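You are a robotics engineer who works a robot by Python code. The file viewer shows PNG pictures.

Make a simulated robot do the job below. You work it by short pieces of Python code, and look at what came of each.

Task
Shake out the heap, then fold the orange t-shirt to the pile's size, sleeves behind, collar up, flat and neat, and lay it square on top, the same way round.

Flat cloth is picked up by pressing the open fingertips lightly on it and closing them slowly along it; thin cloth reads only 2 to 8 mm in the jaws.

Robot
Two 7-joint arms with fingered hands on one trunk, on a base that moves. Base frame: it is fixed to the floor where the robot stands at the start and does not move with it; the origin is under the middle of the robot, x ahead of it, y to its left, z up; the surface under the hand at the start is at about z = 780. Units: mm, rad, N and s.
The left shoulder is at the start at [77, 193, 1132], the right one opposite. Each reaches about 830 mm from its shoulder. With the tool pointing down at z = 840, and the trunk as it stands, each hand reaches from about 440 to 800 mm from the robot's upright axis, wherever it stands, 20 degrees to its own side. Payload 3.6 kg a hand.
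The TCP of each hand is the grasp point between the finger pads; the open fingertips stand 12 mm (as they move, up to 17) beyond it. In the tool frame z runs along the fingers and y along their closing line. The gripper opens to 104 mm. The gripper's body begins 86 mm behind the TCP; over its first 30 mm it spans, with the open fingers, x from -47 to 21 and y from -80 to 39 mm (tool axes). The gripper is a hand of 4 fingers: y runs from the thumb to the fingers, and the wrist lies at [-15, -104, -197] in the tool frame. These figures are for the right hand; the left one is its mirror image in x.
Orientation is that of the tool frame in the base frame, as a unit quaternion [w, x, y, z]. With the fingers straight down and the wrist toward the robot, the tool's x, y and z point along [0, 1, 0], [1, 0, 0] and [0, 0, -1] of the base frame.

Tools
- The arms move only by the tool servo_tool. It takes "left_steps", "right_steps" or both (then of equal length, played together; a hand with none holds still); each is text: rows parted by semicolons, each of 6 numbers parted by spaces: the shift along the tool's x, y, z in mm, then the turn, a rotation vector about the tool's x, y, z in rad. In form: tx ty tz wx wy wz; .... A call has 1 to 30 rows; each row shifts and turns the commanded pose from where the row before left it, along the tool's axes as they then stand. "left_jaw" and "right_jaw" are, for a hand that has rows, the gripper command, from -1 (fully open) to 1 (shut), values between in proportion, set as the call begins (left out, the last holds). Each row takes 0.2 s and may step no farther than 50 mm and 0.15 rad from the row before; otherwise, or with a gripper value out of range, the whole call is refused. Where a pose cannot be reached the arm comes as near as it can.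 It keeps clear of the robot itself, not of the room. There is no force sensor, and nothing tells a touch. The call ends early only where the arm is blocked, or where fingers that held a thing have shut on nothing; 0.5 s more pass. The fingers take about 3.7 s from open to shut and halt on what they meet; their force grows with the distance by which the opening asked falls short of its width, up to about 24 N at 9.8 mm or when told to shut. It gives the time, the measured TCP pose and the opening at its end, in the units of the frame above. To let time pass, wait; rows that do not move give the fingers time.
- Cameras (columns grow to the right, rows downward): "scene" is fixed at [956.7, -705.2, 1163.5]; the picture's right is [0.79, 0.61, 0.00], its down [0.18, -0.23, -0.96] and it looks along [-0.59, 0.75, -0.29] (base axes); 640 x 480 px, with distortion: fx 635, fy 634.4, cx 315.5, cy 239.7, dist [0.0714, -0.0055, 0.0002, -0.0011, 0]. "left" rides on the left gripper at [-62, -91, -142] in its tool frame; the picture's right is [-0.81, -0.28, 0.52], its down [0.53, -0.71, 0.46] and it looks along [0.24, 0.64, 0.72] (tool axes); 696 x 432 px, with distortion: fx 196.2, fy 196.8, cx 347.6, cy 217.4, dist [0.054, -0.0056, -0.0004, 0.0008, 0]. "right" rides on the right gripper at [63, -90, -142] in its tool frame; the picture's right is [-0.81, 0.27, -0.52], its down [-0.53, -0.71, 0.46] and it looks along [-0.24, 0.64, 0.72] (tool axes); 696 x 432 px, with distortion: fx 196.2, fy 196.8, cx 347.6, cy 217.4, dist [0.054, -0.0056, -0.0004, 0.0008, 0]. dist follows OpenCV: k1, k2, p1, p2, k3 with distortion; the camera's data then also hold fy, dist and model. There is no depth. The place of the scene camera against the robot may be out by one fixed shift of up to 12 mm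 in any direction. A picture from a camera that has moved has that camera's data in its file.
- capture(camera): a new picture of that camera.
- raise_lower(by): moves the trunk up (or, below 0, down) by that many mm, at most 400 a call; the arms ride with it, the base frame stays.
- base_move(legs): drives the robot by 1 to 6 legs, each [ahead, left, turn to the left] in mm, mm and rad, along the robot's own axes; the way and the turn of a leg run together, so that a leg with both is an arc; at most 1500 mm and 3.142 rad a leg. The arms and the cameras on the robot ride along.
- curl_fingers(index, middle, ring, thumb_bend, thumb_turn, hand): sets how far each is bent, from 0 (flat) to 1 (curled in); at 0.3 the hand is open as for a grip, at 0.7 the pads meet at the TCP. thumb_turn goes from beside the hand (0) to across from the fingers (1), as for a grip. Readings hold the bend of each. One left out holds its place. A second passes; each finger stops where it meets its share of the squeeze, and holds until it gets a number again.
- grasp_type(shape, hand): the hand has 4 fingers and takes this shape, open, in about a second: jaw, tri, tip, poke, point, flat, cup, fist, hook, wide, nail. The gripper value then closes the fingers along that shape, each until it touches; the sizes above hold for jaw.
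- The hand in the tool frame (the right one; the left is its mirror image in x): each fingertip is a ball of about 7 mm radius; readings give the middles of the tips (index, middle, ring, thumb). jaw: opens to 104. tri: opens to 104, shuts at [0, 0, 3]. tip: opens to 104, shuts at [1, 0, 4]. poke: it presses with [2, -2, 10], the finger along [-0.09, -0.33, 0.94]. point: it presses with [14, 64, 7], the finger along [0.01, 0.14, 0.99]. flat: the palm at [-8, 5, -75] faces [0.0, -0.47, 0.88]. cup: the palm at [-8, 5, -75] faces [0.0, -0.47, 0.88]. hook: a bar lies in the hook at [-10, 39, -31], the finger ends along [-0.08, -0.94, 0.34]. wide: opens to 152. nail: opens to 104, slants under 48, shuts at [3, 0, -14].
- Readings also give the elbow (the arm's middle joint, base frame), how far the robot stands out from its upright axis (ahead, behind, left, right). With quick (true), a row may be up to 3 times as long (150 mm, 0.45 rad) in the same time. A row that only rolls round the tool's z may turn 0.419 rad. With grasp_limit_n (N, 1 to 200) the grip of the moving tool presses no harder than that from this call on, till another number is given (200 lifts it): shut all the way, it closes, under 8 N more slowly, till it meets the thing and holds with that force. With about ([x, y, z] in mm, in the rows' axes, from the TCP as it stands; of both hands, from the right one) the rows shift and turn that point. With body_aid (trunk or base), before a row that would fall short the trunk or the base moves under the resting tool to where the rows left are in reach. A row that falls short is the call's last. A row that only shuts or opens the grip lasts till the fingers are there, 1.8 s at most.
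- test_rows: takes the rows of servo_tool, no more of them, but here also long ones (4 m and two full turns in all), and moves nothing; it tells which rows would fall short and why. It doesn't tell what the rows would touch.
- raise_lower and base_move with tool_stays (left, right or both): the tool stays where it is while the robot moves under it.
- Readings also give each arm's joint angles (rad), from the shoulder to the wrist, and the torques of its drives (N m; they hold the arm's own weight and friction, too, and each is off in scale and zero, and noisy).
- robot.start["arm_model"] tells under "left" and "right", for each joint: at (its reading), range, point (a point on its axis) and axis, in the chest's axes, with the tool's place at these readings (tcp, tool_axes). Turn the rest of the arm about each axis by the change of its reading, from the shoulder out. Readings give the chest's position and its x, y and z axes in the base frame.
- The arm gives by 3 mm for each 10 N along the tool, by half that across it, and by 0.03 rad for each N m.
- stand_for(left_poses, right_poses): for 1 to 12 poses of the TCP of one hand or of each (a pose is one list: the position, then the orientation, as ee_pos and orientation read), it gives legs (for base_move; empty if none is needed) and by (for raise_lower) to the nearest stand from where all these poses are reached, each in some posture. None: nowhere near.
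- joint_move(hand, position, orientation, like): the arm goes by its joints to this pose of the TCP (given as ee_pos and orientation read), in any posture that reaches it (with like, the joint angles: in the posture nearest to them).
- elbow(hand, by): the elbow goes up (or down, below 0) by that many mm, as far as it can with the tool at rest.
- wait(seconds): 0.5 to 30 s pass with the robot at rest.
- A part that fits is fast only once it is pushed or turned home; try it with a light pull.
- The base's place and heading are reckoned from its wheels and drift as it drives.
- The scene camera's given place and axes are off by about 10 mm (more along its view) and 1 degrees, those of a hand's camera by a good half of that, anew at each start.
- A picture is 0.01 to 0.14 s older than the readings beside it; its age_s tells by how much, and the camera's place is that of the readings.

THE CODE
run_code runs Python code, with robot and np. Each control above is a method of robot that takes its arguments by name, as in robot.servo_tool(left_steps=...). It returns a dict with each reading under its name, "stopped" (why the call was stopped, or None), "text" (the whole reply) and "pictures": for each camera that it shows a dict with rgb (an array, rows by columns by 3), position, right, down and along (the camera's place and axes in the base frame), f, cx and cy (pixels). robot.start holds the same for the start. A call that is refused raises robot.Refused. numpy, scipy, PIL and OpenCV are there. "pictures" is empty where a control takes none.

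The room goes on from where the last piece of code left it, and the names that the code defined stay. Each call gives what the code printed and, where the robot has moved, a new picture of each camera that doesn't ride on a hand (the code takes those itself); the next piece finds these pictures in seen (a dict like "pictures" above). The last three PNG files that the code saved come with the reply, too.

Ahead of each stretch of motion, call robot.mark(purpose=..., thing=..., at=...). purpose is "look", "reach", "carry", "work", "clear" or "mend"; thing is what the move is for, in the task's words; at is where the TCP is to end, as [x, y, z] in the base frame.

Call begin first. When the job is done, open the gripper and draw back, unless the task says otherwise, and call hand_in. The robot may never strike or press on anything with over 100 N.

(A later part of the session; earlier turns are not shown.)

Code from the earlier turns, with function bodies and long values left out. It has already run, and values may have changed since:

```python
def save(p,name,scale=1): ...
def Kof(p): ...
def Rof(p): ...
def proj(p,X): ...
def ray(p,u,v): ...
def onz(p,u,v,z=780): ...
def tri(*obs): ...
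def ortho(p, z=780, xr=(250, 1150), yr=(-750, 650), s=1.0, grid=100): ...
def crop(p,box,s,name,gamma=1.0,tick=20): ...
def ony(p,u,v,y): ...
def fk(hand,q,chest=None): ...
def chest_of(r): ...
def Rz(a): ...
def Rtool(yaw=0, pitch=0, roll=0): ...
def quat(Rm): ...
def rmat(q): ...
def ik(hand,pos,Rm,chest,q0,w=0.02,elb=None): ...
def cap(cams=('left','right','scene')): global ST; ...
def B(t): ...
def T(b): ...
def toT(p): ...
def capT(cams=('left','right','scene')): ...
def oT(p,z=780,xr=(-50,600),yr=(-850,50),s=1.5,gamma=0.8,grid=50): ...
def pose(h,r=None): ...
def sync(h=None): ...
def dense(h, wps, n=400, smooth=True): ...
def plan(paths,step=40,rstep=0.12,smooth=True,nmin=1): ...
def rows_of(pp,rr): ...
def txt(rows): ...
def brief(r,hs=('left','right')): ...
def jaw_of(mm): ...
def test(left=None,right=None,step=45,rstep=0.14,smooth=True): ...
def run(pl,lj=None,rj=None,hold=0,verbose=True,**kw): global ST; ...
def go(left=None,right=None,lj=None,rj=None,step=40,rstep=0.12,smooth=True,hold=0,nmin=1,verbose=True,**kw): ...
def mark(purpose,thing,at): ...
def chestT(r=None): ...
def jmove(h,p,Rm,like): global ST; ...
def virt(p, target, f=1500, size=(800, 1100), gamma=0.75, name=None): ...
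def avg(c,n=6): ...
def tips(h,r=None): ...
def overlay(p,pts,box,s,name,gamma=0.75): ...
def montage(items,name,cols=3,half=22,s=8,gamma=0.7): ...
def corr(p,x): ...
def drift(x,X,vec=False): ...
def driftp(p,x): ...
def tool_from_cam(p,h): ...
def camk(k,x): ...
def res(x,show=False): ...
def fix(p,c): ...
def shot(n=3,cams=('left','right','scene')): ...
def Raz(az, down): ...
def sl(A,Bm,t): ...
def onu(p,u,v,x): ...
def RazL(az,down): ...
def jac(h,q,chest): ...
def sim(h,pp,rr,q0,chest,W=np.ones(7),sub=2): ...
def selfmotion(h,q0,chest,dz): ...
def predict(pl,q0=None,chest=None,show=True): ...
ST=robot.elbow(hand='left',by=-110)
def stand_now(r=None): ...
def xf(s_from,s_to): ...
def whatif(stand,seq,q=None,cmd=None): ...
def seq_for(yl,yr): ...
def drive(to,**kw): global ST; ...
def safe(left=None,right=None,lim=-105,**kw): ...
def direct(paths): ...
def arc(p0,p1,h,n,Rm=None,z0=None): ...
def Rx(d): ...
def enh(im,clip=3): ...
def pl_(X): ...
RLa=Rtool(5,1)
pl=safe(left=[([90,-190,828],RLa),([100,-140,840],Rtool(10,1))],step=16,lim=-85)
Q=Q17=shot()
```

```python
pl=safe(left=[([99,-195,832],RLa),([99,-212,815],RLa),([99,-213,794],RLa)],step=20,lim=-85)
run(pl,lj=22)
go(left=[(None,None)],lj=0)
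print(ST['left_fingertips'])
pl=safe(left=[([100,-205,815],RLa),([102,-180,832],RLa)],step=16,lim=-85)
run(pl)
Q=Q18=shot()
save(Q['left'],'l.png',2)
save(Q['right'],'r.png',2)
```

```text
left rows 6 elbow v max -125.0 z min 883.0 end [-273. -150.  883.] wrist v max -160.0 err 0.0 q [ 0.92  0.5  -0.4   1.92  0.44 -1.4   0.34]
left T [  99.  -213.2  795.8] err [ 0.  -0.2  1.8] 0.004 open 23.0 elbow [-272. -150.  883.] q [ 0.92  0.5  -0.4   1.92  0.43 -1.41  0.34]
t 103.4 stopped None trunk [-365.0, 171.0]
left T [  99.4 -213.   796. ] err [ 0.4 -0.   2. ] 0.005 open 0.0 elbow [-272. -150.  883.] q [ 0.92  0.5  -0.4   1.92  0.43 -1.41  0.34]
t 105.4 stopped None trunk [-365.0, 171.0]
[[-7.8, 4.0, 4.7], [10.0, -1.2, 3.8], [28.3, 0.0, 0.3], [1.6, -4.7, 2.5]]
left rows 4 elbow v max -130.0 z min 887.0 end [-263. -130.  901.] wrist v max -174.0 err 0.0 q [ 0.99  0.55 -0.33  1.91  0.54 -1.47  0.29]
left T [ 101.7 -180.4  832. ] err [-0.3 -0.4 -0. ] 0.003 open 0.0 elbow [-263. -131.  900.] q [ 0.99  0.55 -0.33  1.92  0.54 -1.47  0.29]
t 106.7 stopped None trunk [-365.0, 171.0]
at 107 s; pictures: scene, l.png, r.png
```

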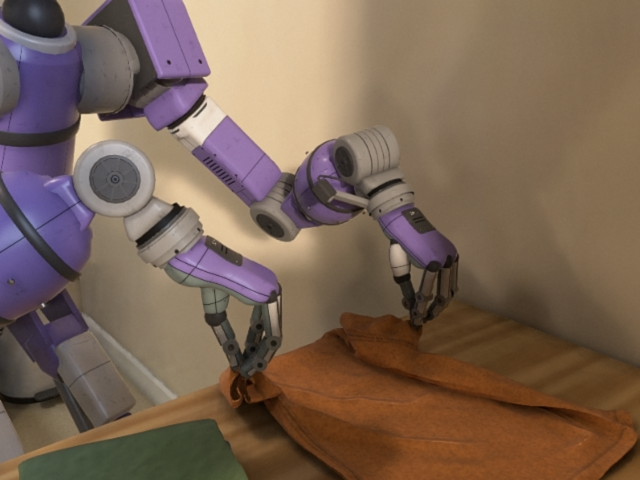

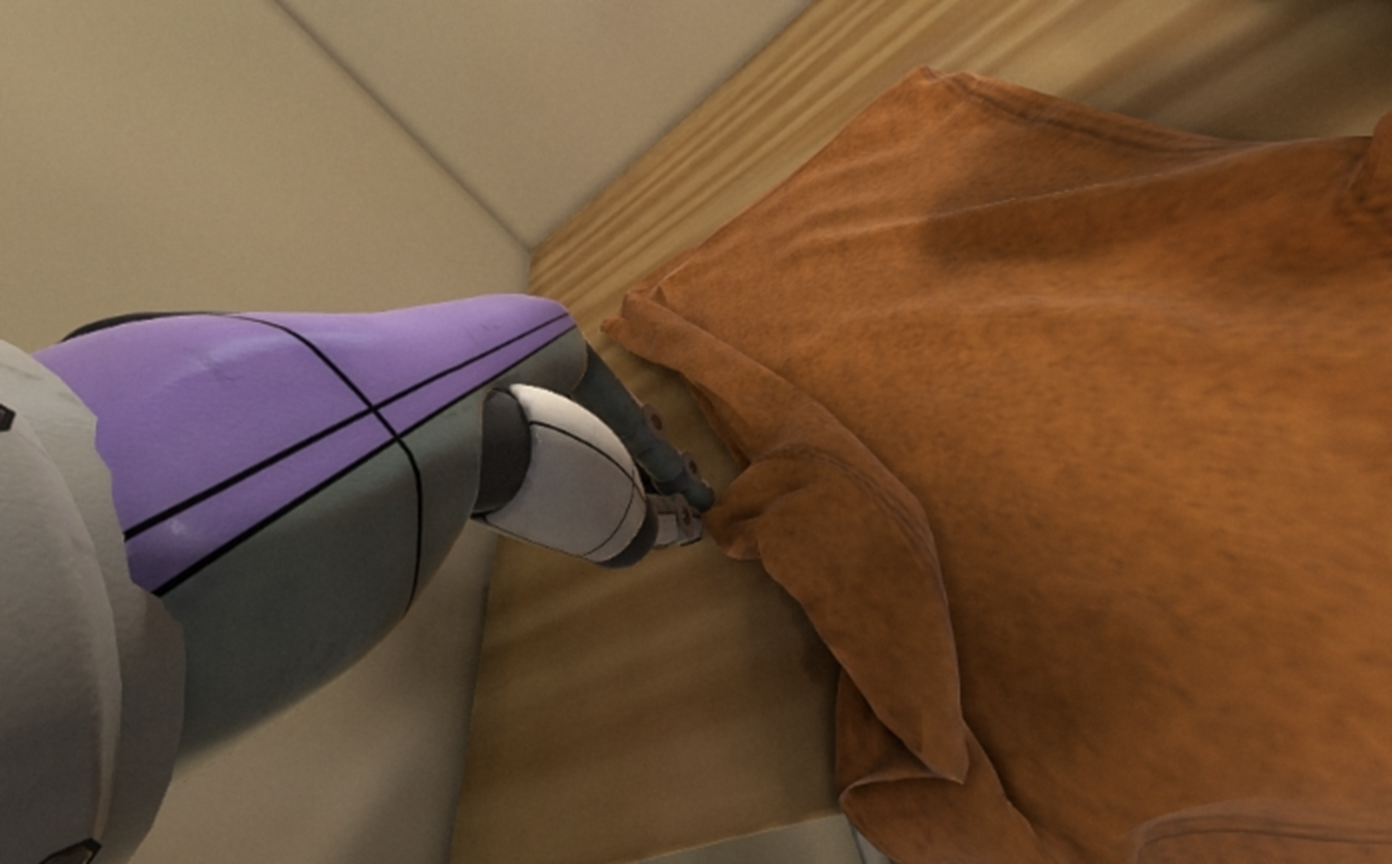

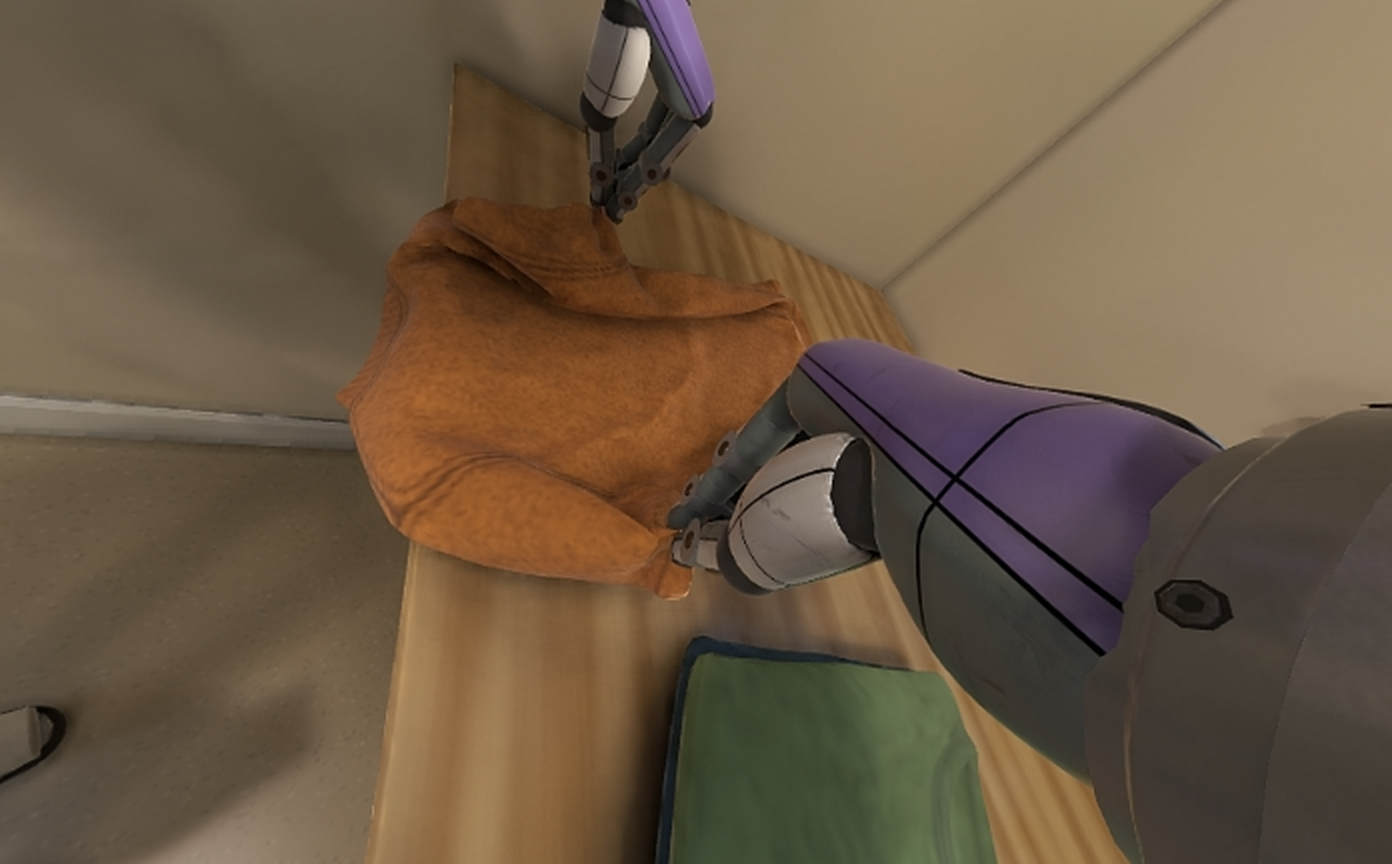

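```python
pl=safe(left=[([106,-120,838],Rx(8)@Rtool(10,1)),([108,-66,828],Rx(16)@Rtool(14,1))],right=[([102,-455,848],Rtool(50,1)),([100,-468,838],Rtool(42,1))],step=18,lim=-85)
run(pl)
Q=Q19=shot()
save(Q['left'],'l.png',2)
save(Q['right'],'r.png',2)
```

```text
left rows 7 elbow v max -108.0 z min 904.0 end [-273. -108.  917.] wrist v max -131.0 err 0.0 q [ 1.01  0.64 -0.35  1.79  0.32 -1.36  0.26]
right rows 7 elbow v max -786.0 z min 910.0 end [ -56. -799.  910.] wrist v max -542.0 err 0.0 q [ 1.06  0.59 -0.69  2.19  0.56 -1.5   0.51]
left T [108.4 -66.2 828.3] err [ 0.4 -0.2  0.3] 0.003 open 0.0 elbow [-273. -108.  917.] q [ 1.01  0.64 -0.35  1.79  0.32 -1.36  0.26]
right T [  99.3 -468.   838.8] err [-0.7 -0.   0.8] 0.003 open 0.0 elbow [ -54. -801.  913.] q [ 1.07  0.6  -0.7   2.2   0.56 -1.5   0.52]
t 109.1 stopped None trunk [-365.0, 171.0]
at 110 s; pictures: scene, l.png, r.png
```

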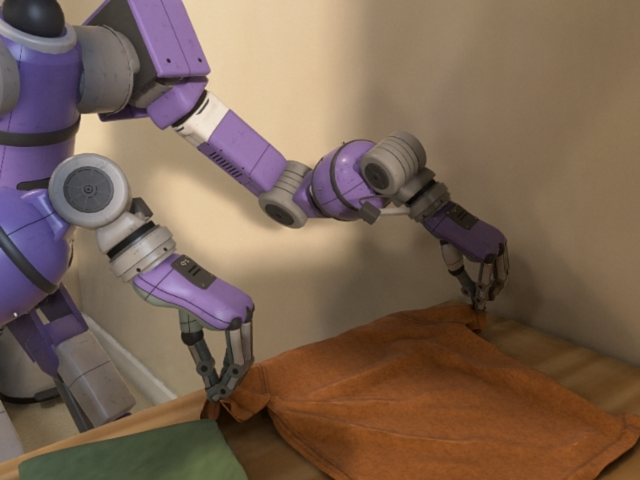

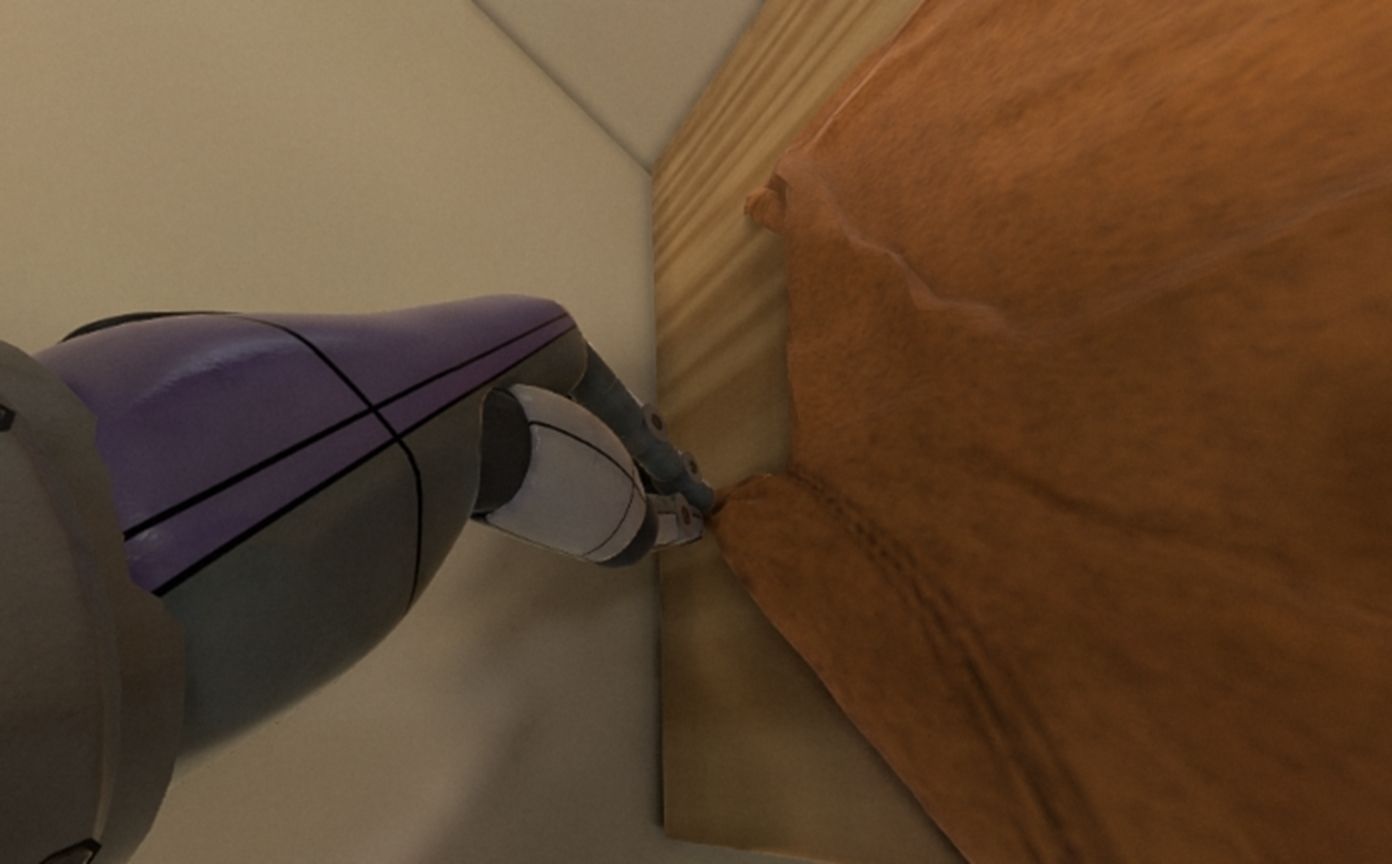

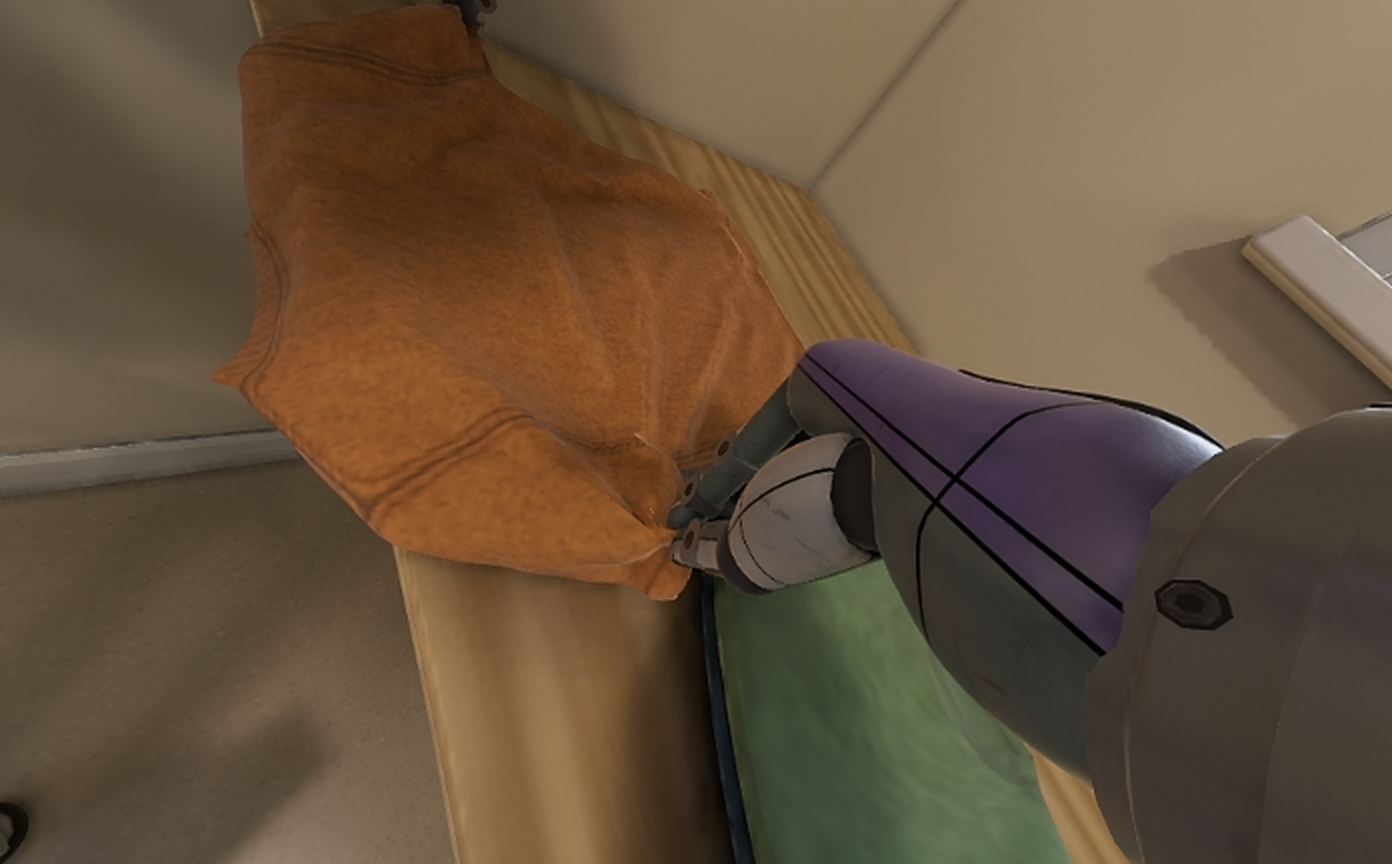

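```python
mark('work','orange t-shirt, fold the left sleeve in',[118,-283,812])
wl=[([112,-108,874],Rx(20)@Rtool(10,1)),([116,-172,895],Rx(28)@Rtool(4,1)),([118,-240,870],Rx(35)@Rtool(-4,1)),([118,-283,818],Rx(38)@Rtool(-8,1))]
pl=safe(left=wl,step=20,lim=-85)
run(pl)
Q=Q20=shot()
save(Q['left'],'l.png',2)
save(Q['right'],'r.png',2)
crop(Q['scene'],(200,260,640,480),3,'s.png',0.7)
```

```text
left rows 14 elbow v max -108.0 z min 902.0 end [-188. -192.  902.] wrist v max -144.0 err 0.0 q [ 1.19  0.32 -0.95  1.88 -0.07 -1.72  0.22]
left T [ 117.3 -283.2  817.9] err [-0.7 -0.2 -0.1] 0.004 open 0.0 elbow [-189. -192.  901.] q [ 1.19  0.32 -0.95  1.88 -0.08 -1.73  0.22]
t 112.8 stopped None trunk [-365.0, 171.0]
at 113 s; pictures: scene, l.png, r.png, s.png
```

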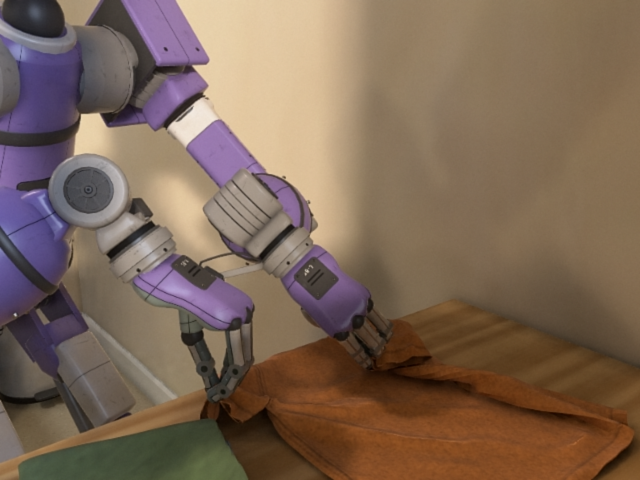

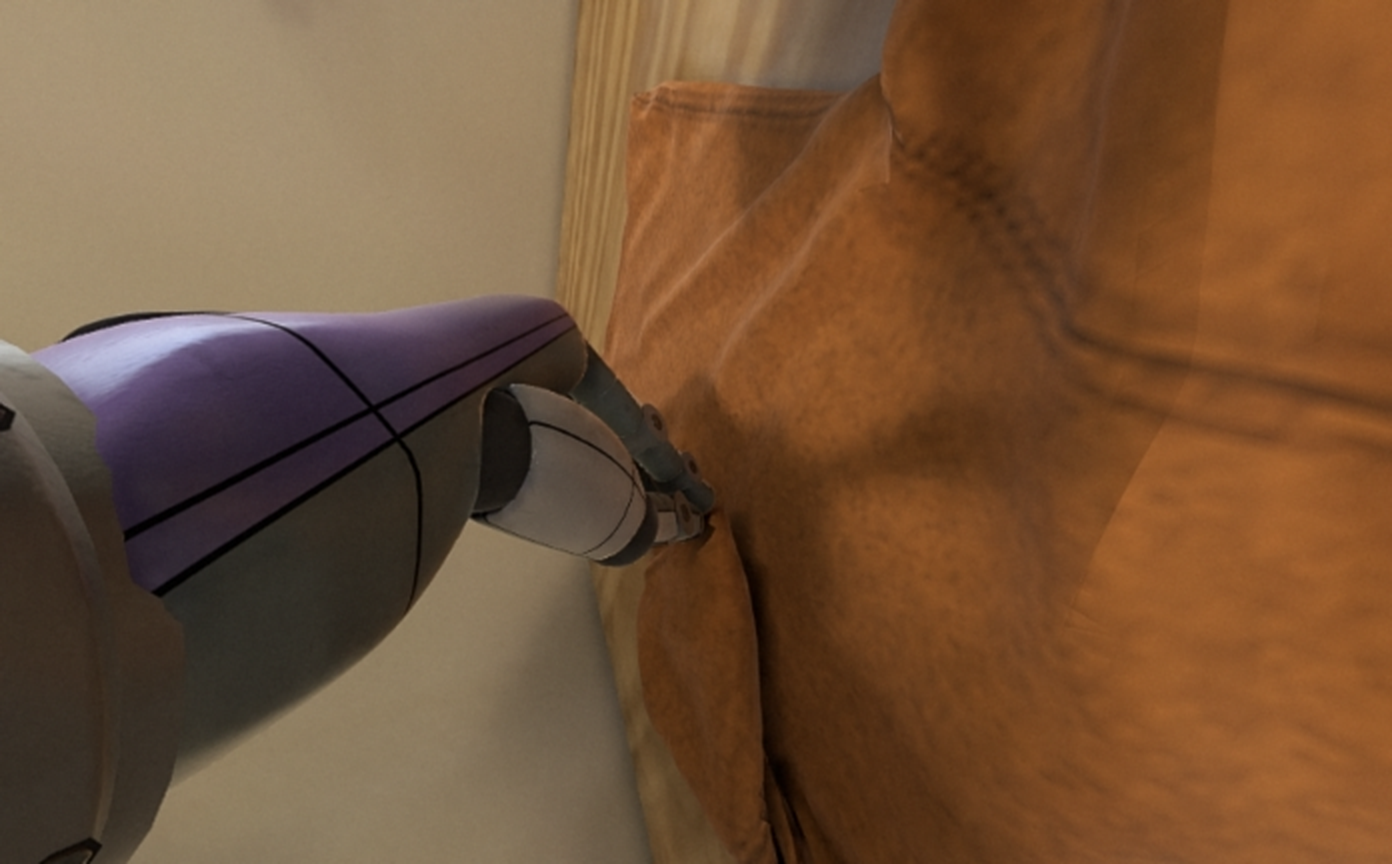

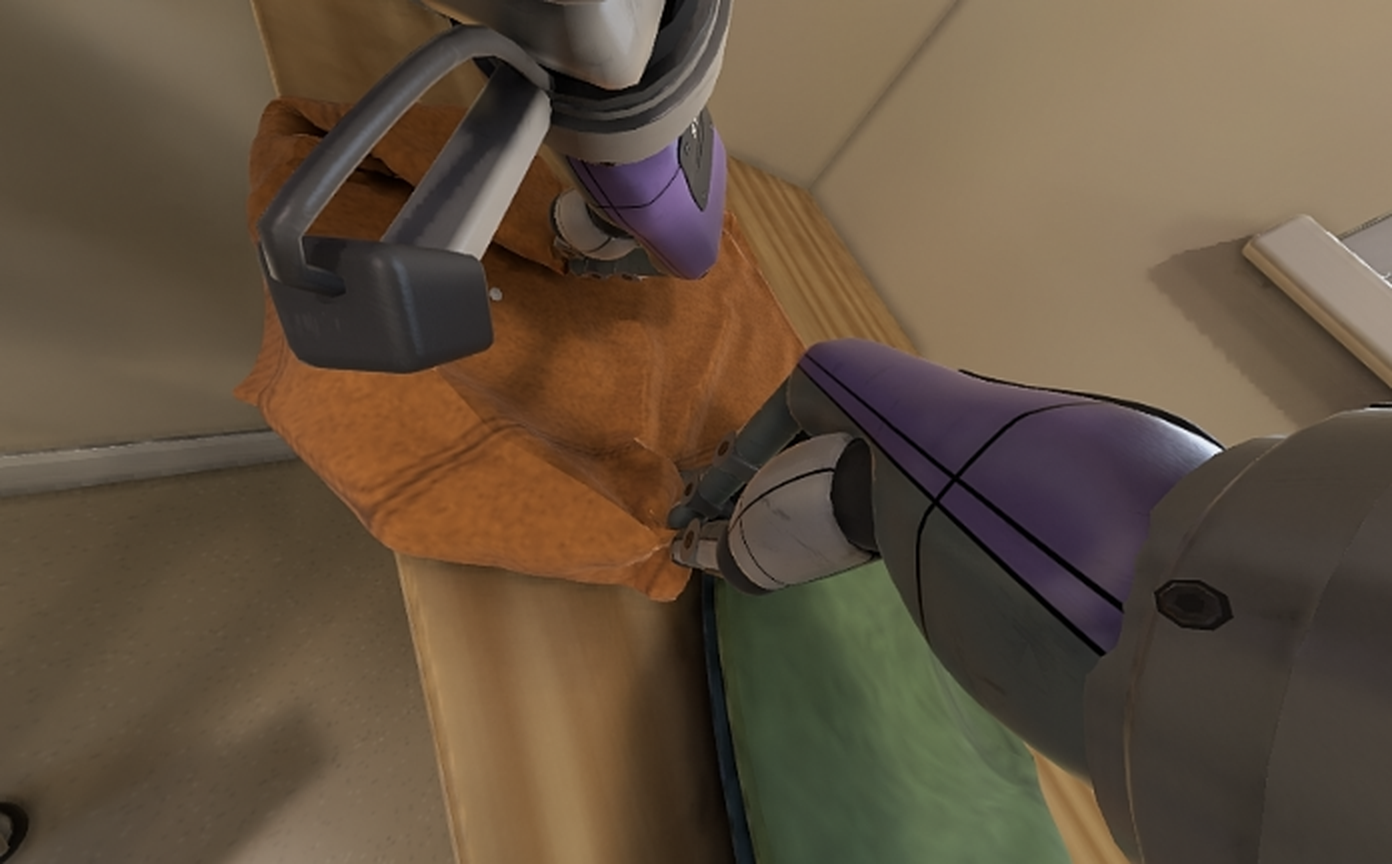

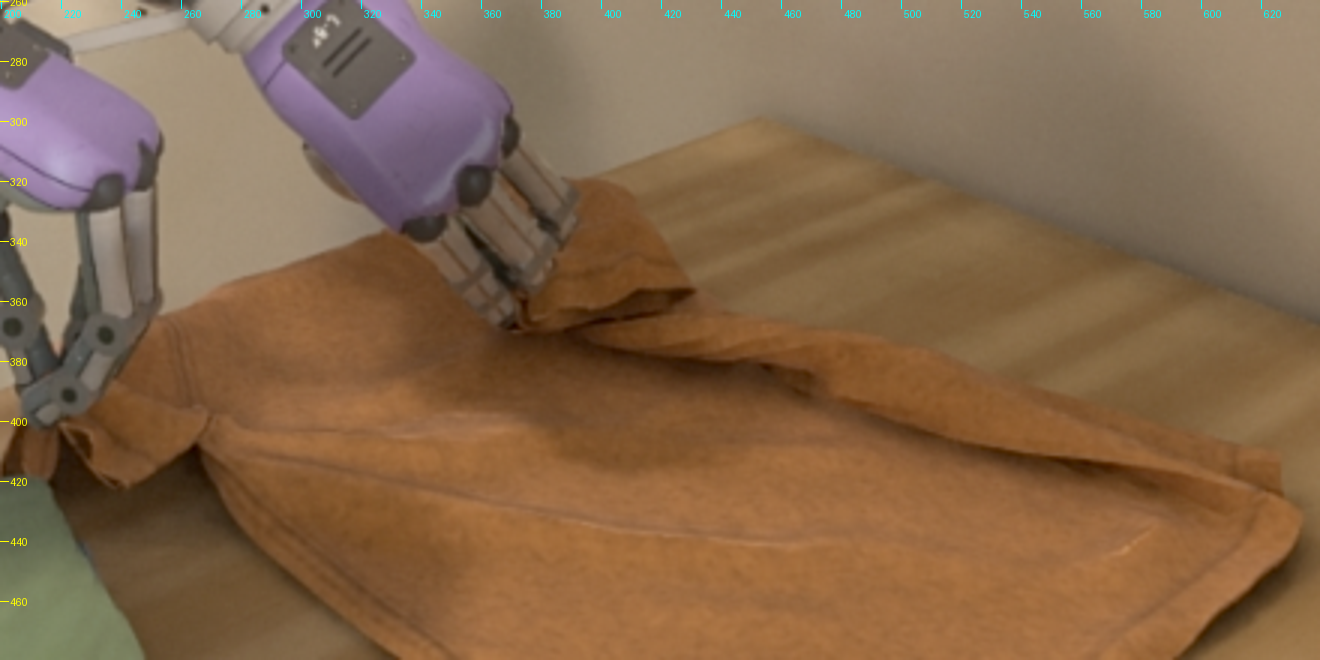

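```python
go(left=[([118,-285,808],None)],lj=24,nmin=2,hold=3,verbose=False)
mark('reach','orange t-shirt, corner of the left sleeve',[110,-190,800])
pl=safe(left=[([118,-292,835],Rx(33)@Rtool(-6,1)),([116,-245,875],Rx(15)@Rtool(0,1)),([112,-165,872],Rtool(8,1))],step=30,lim=-85)
run(pl)
Q=Q21=shot(5)
enh(oT(Q['left'],795,(-50,420),(-400,-50),2.7,grid=50,gamma=0.7),1.5).save('a.png')
save(Q['right'],'r.png',2)
crop(Q['scene'],(200,260,640,480),3,'s.png',0.7)
```

```text
left rows 7 elbow v max -139.0 z min 902.0 end [-236. -139.  907.] wrist v max -165.0 err 0.0 q [ 1.08  0.49 -0.25  1.9   0.52 -1.6   0.26]
left T [ 112.2 -164.6  872.4] err [0.2 0.4 0.4] 0.004 open 22.8 elbow [-236. -138.  908.] q [ 1.08  0.49 -0.26  1.89  0.52 -1.6   0.26]
t 116.2 stopped None trunk [-365.0, 171.0]
at 116 s; pictures: scene, a.png, r.png, s.png
```

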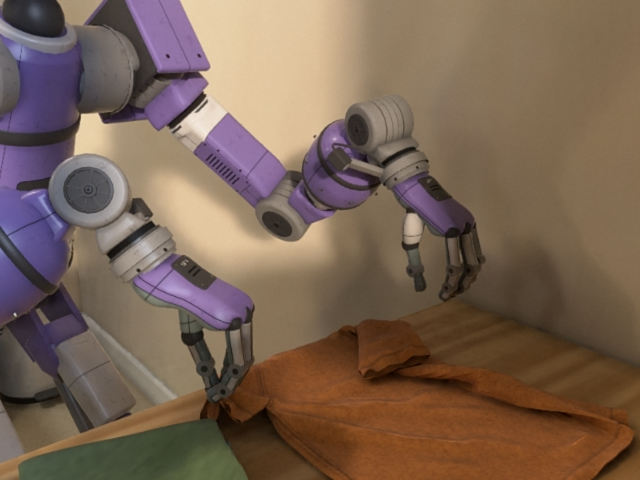

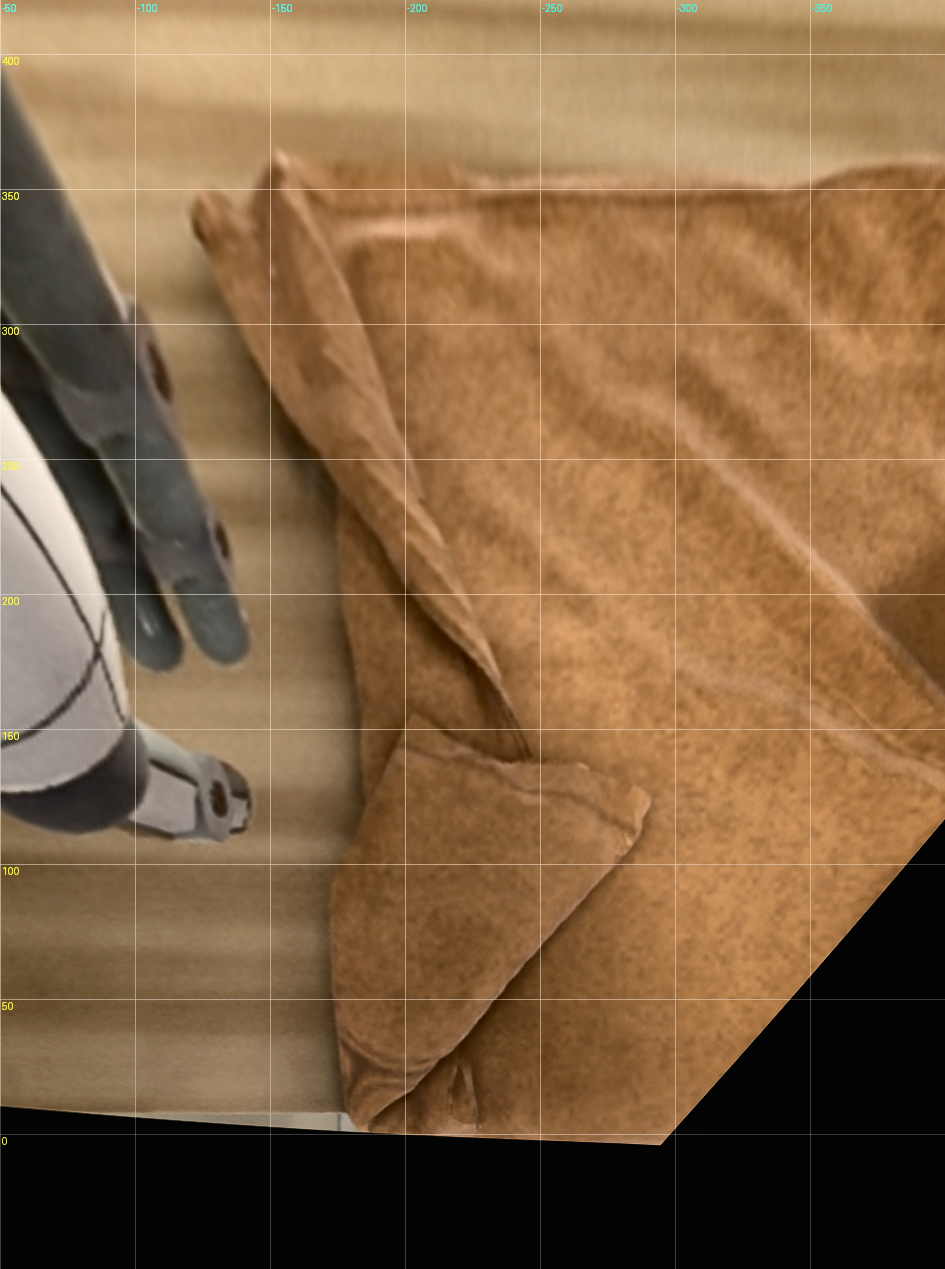

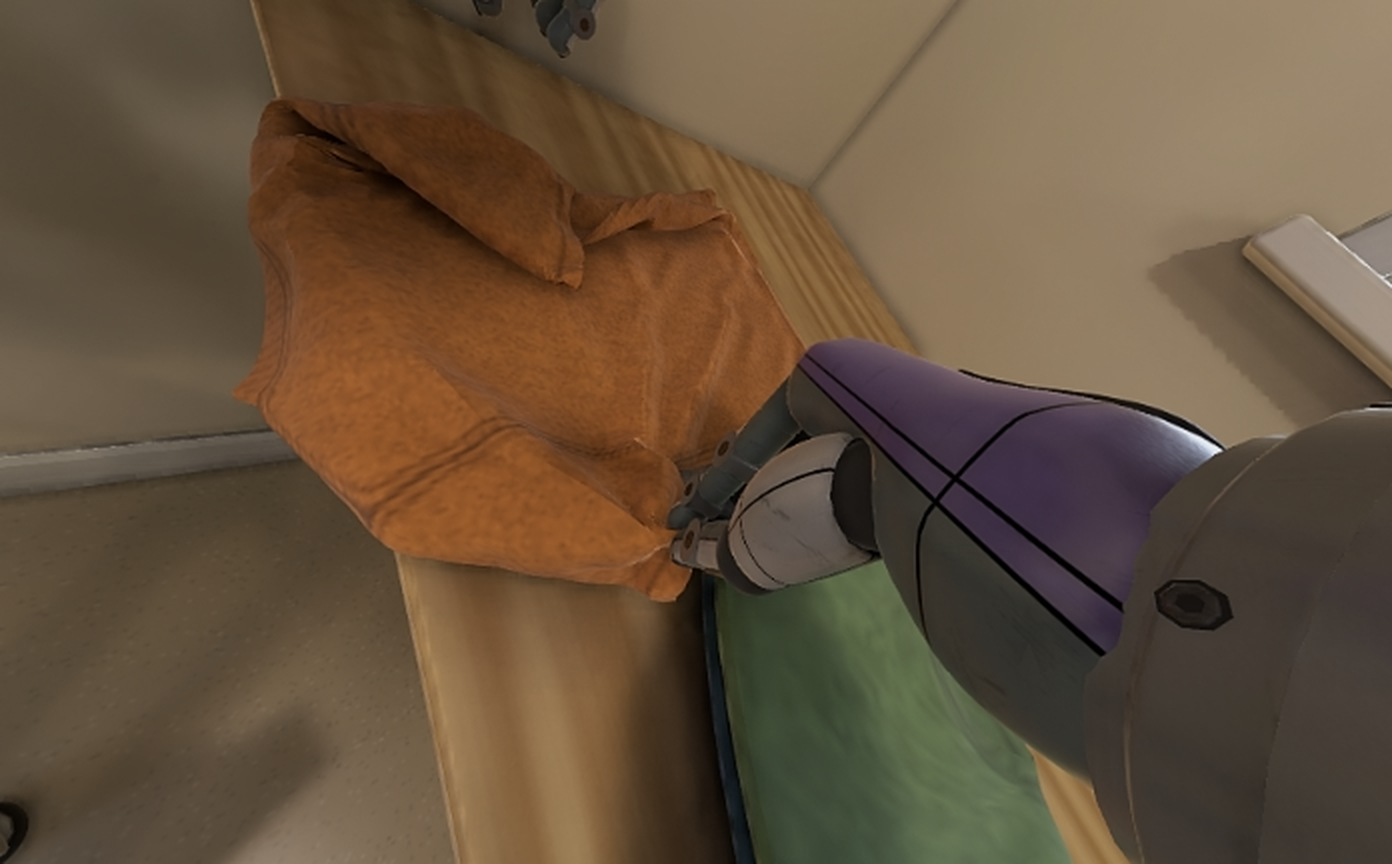

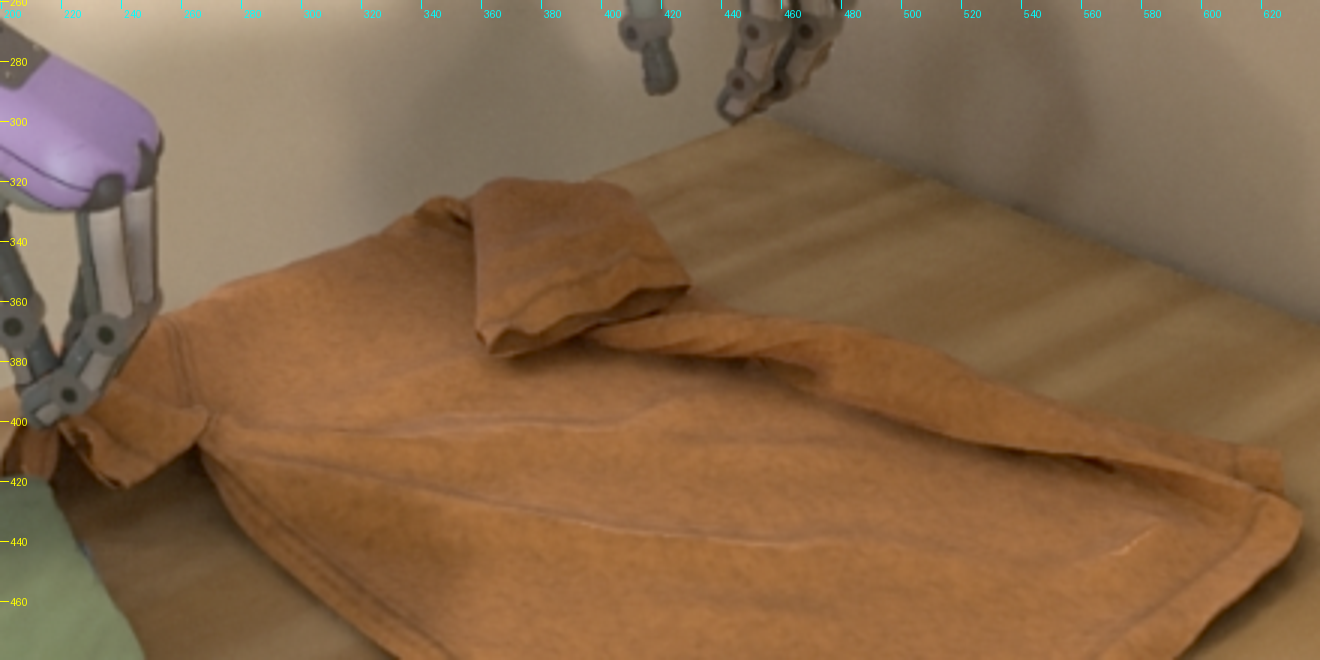

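```python
print('tip',tri((Q['left'],*pl_([152,-202,795])),(Q['right'],288,96),(Q['scene'],429,356)))
print('low corner',tri((Q['left'],*pl_([125,-290,795])),(Q['right'],290,143),(Q['scene'],364,378)))
print('topline',tri((Q['left'],*pl_([92,-173,795])),(Q['right'],237,55),(Q['scene'],405,321)))
print('neckR',tri((Q['right'],116,196),(Q19['right'],106,188)), onz(Q['right'],116,196,770).round())
enh(oT(Q['left'],782,(-50,420),(-420,-50),2.7,grid=50,gamma=0.7),1.5).save('a.png')
enh(oT(Q['right'],782,(-90,420),(-480,-50),2.5,grid=50,gamma=0.7),1.5).save('b.png')
```

```text
tip (array([ 148.2, -204.9,  803.3]), [1.9, 2.1, 1.2])
low corner (array([ 125. , -290.4,  794.3]), [0.4, 0.8, 1.1])
topline (array([  85.6, -182.1,  820.8]), [1.7, 2.0, 1.1])
neckR (array([  -4.9, -485.7,  986.4]), [0.1, 0.1]) [ -32. -344.  770.]
at 116 s; pictures: a.png, b.png
```

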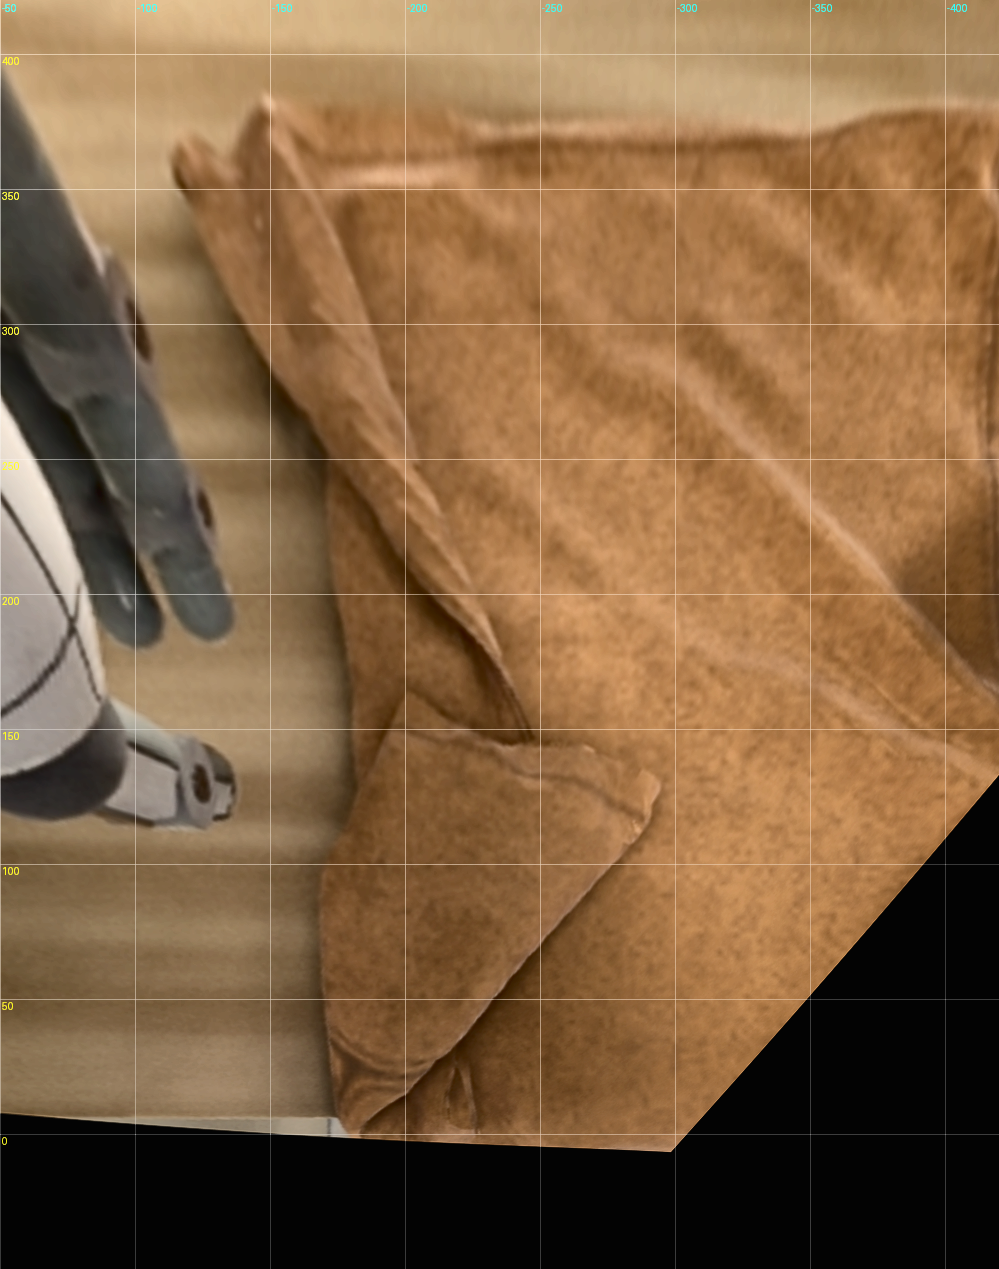

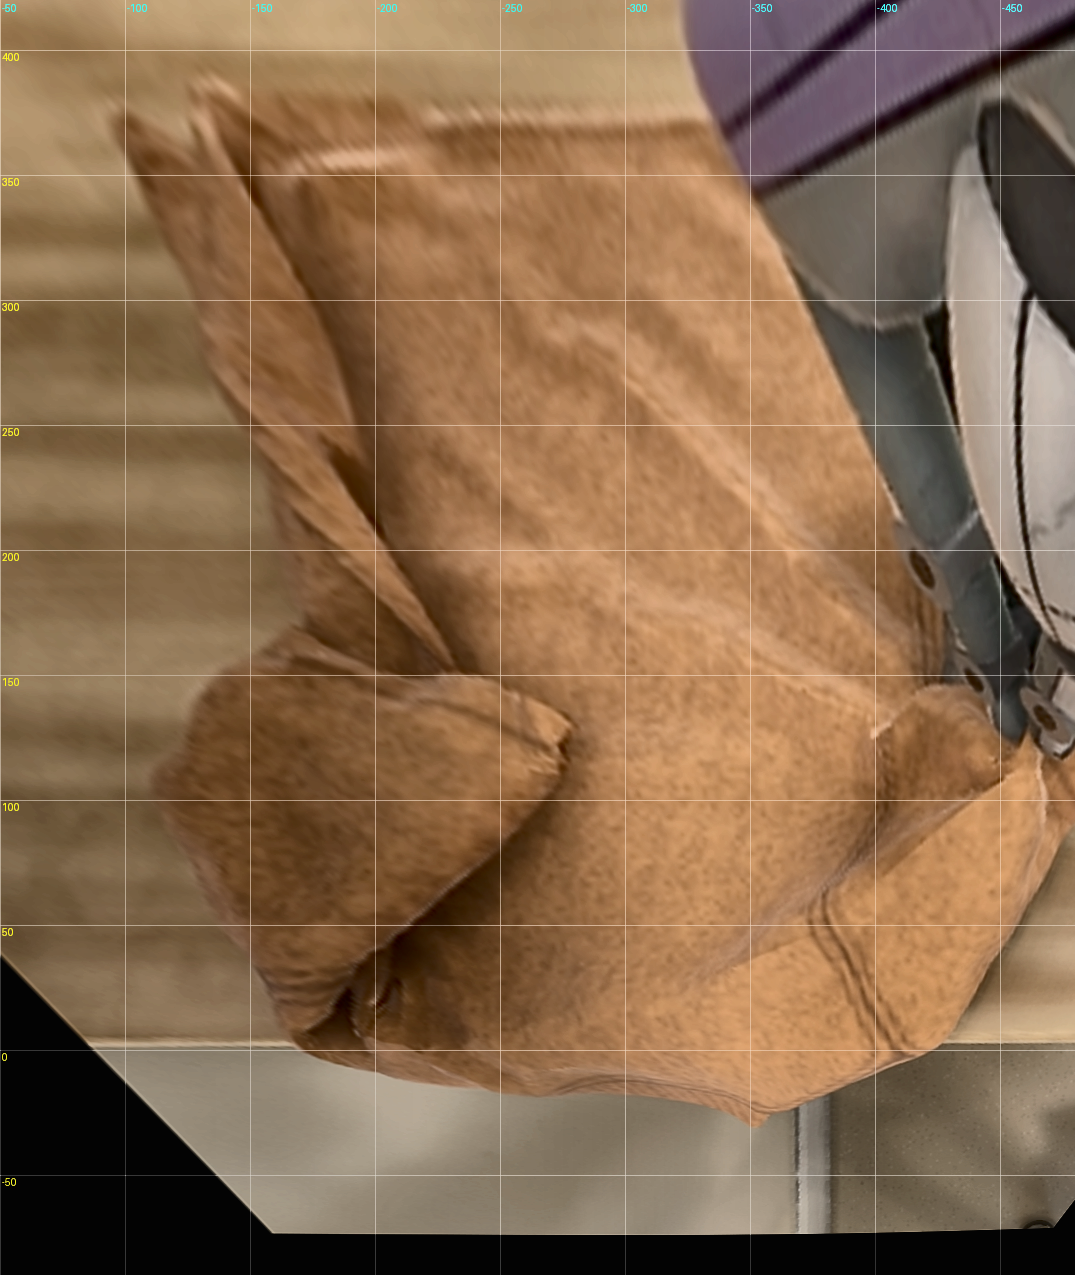

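```python
RLa=Rtool(30,1)
pl=safe(left=[([127,-208,835],RLa),([129,-214,815],RLa),([129,-214,794],RLa)],step=22,lim=-85)
run(pl,lj=22)
go(left=[(None,None)],lj=0)
print(ST['left_fingertips'])
mark('work','orange t-shirt, lay the left sleeve flat',[60,-323,808])
pl=safe(left=[([124,-222,830],Rtool(28,5)),([103,-256,866],Rx(10)@Rtool(22,14)),([76,-298,852],Rx(20)@Rtool(14,20)),([62,-322,814],Rx(25)@Rtool(10,22))],step=18,lim=-85)
run(pl)
Q=Q22=shot()
save(Q['left'],'l.png',2)
save(Q['right'],'r.png',2)
crop(Q['scene'],(200,260,640,480),3,'s.png',0.7)
```

```text
left rows 6 elbow v max -152.0 z min 873.0 end [-231. -197.  873.] wrist v max -191.0 err 0.0 q [ 0.99  0.3  -0.44  1.81  0.06 -1.57  0.68]
left T [ 129.  -214.4  798.4] err [ 0.  -0.4  4.4] 0.002 open 21.6 elbow [-228. -198.  874.] q [ 1.    0.3  -0.44  1.81  0.05 -1.58  0.67]
t 117.8 stopped None trunk [-365.0, 171.0]
left T [ 129.1 -214.7  797.6] err [ 0.1 -0.7  3.6] 0.001 open 0.0 elbow [-229. -198.  874.] q [ 1.    0.3  -0.44  1.82  0.05 -1.58  0.67]
t 119.4 stopped None trunk [-365.0, 171.0]
[[-5.9, 3.6, 4.7], [10.7, 3.0, 3.2], [27.6, -0.2, 0.5], [0.4, -10.0, 3.3]]
left rows 11 elbow v max -189.0 z min 854.0 end [-295. -191.  854.] wrist v max -259.0 err 0.0 q [ 0.82  0.42 -0.98  2.2  -0.57 -1.48  0.63]
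left T [  61.4 -322.6  814.4] err [-0.6 -0.6  0.4] 0.001 open 0.0 elbow [-294. -189.  855.] q [ 0.82  0.43 -0.99  2.2  -0.57 -1.49  0.64]
t 122.2 stopped None trunk [-365.0, 171.0]
at 123 s; pictures: scene, l.png, r.png, s.png
```

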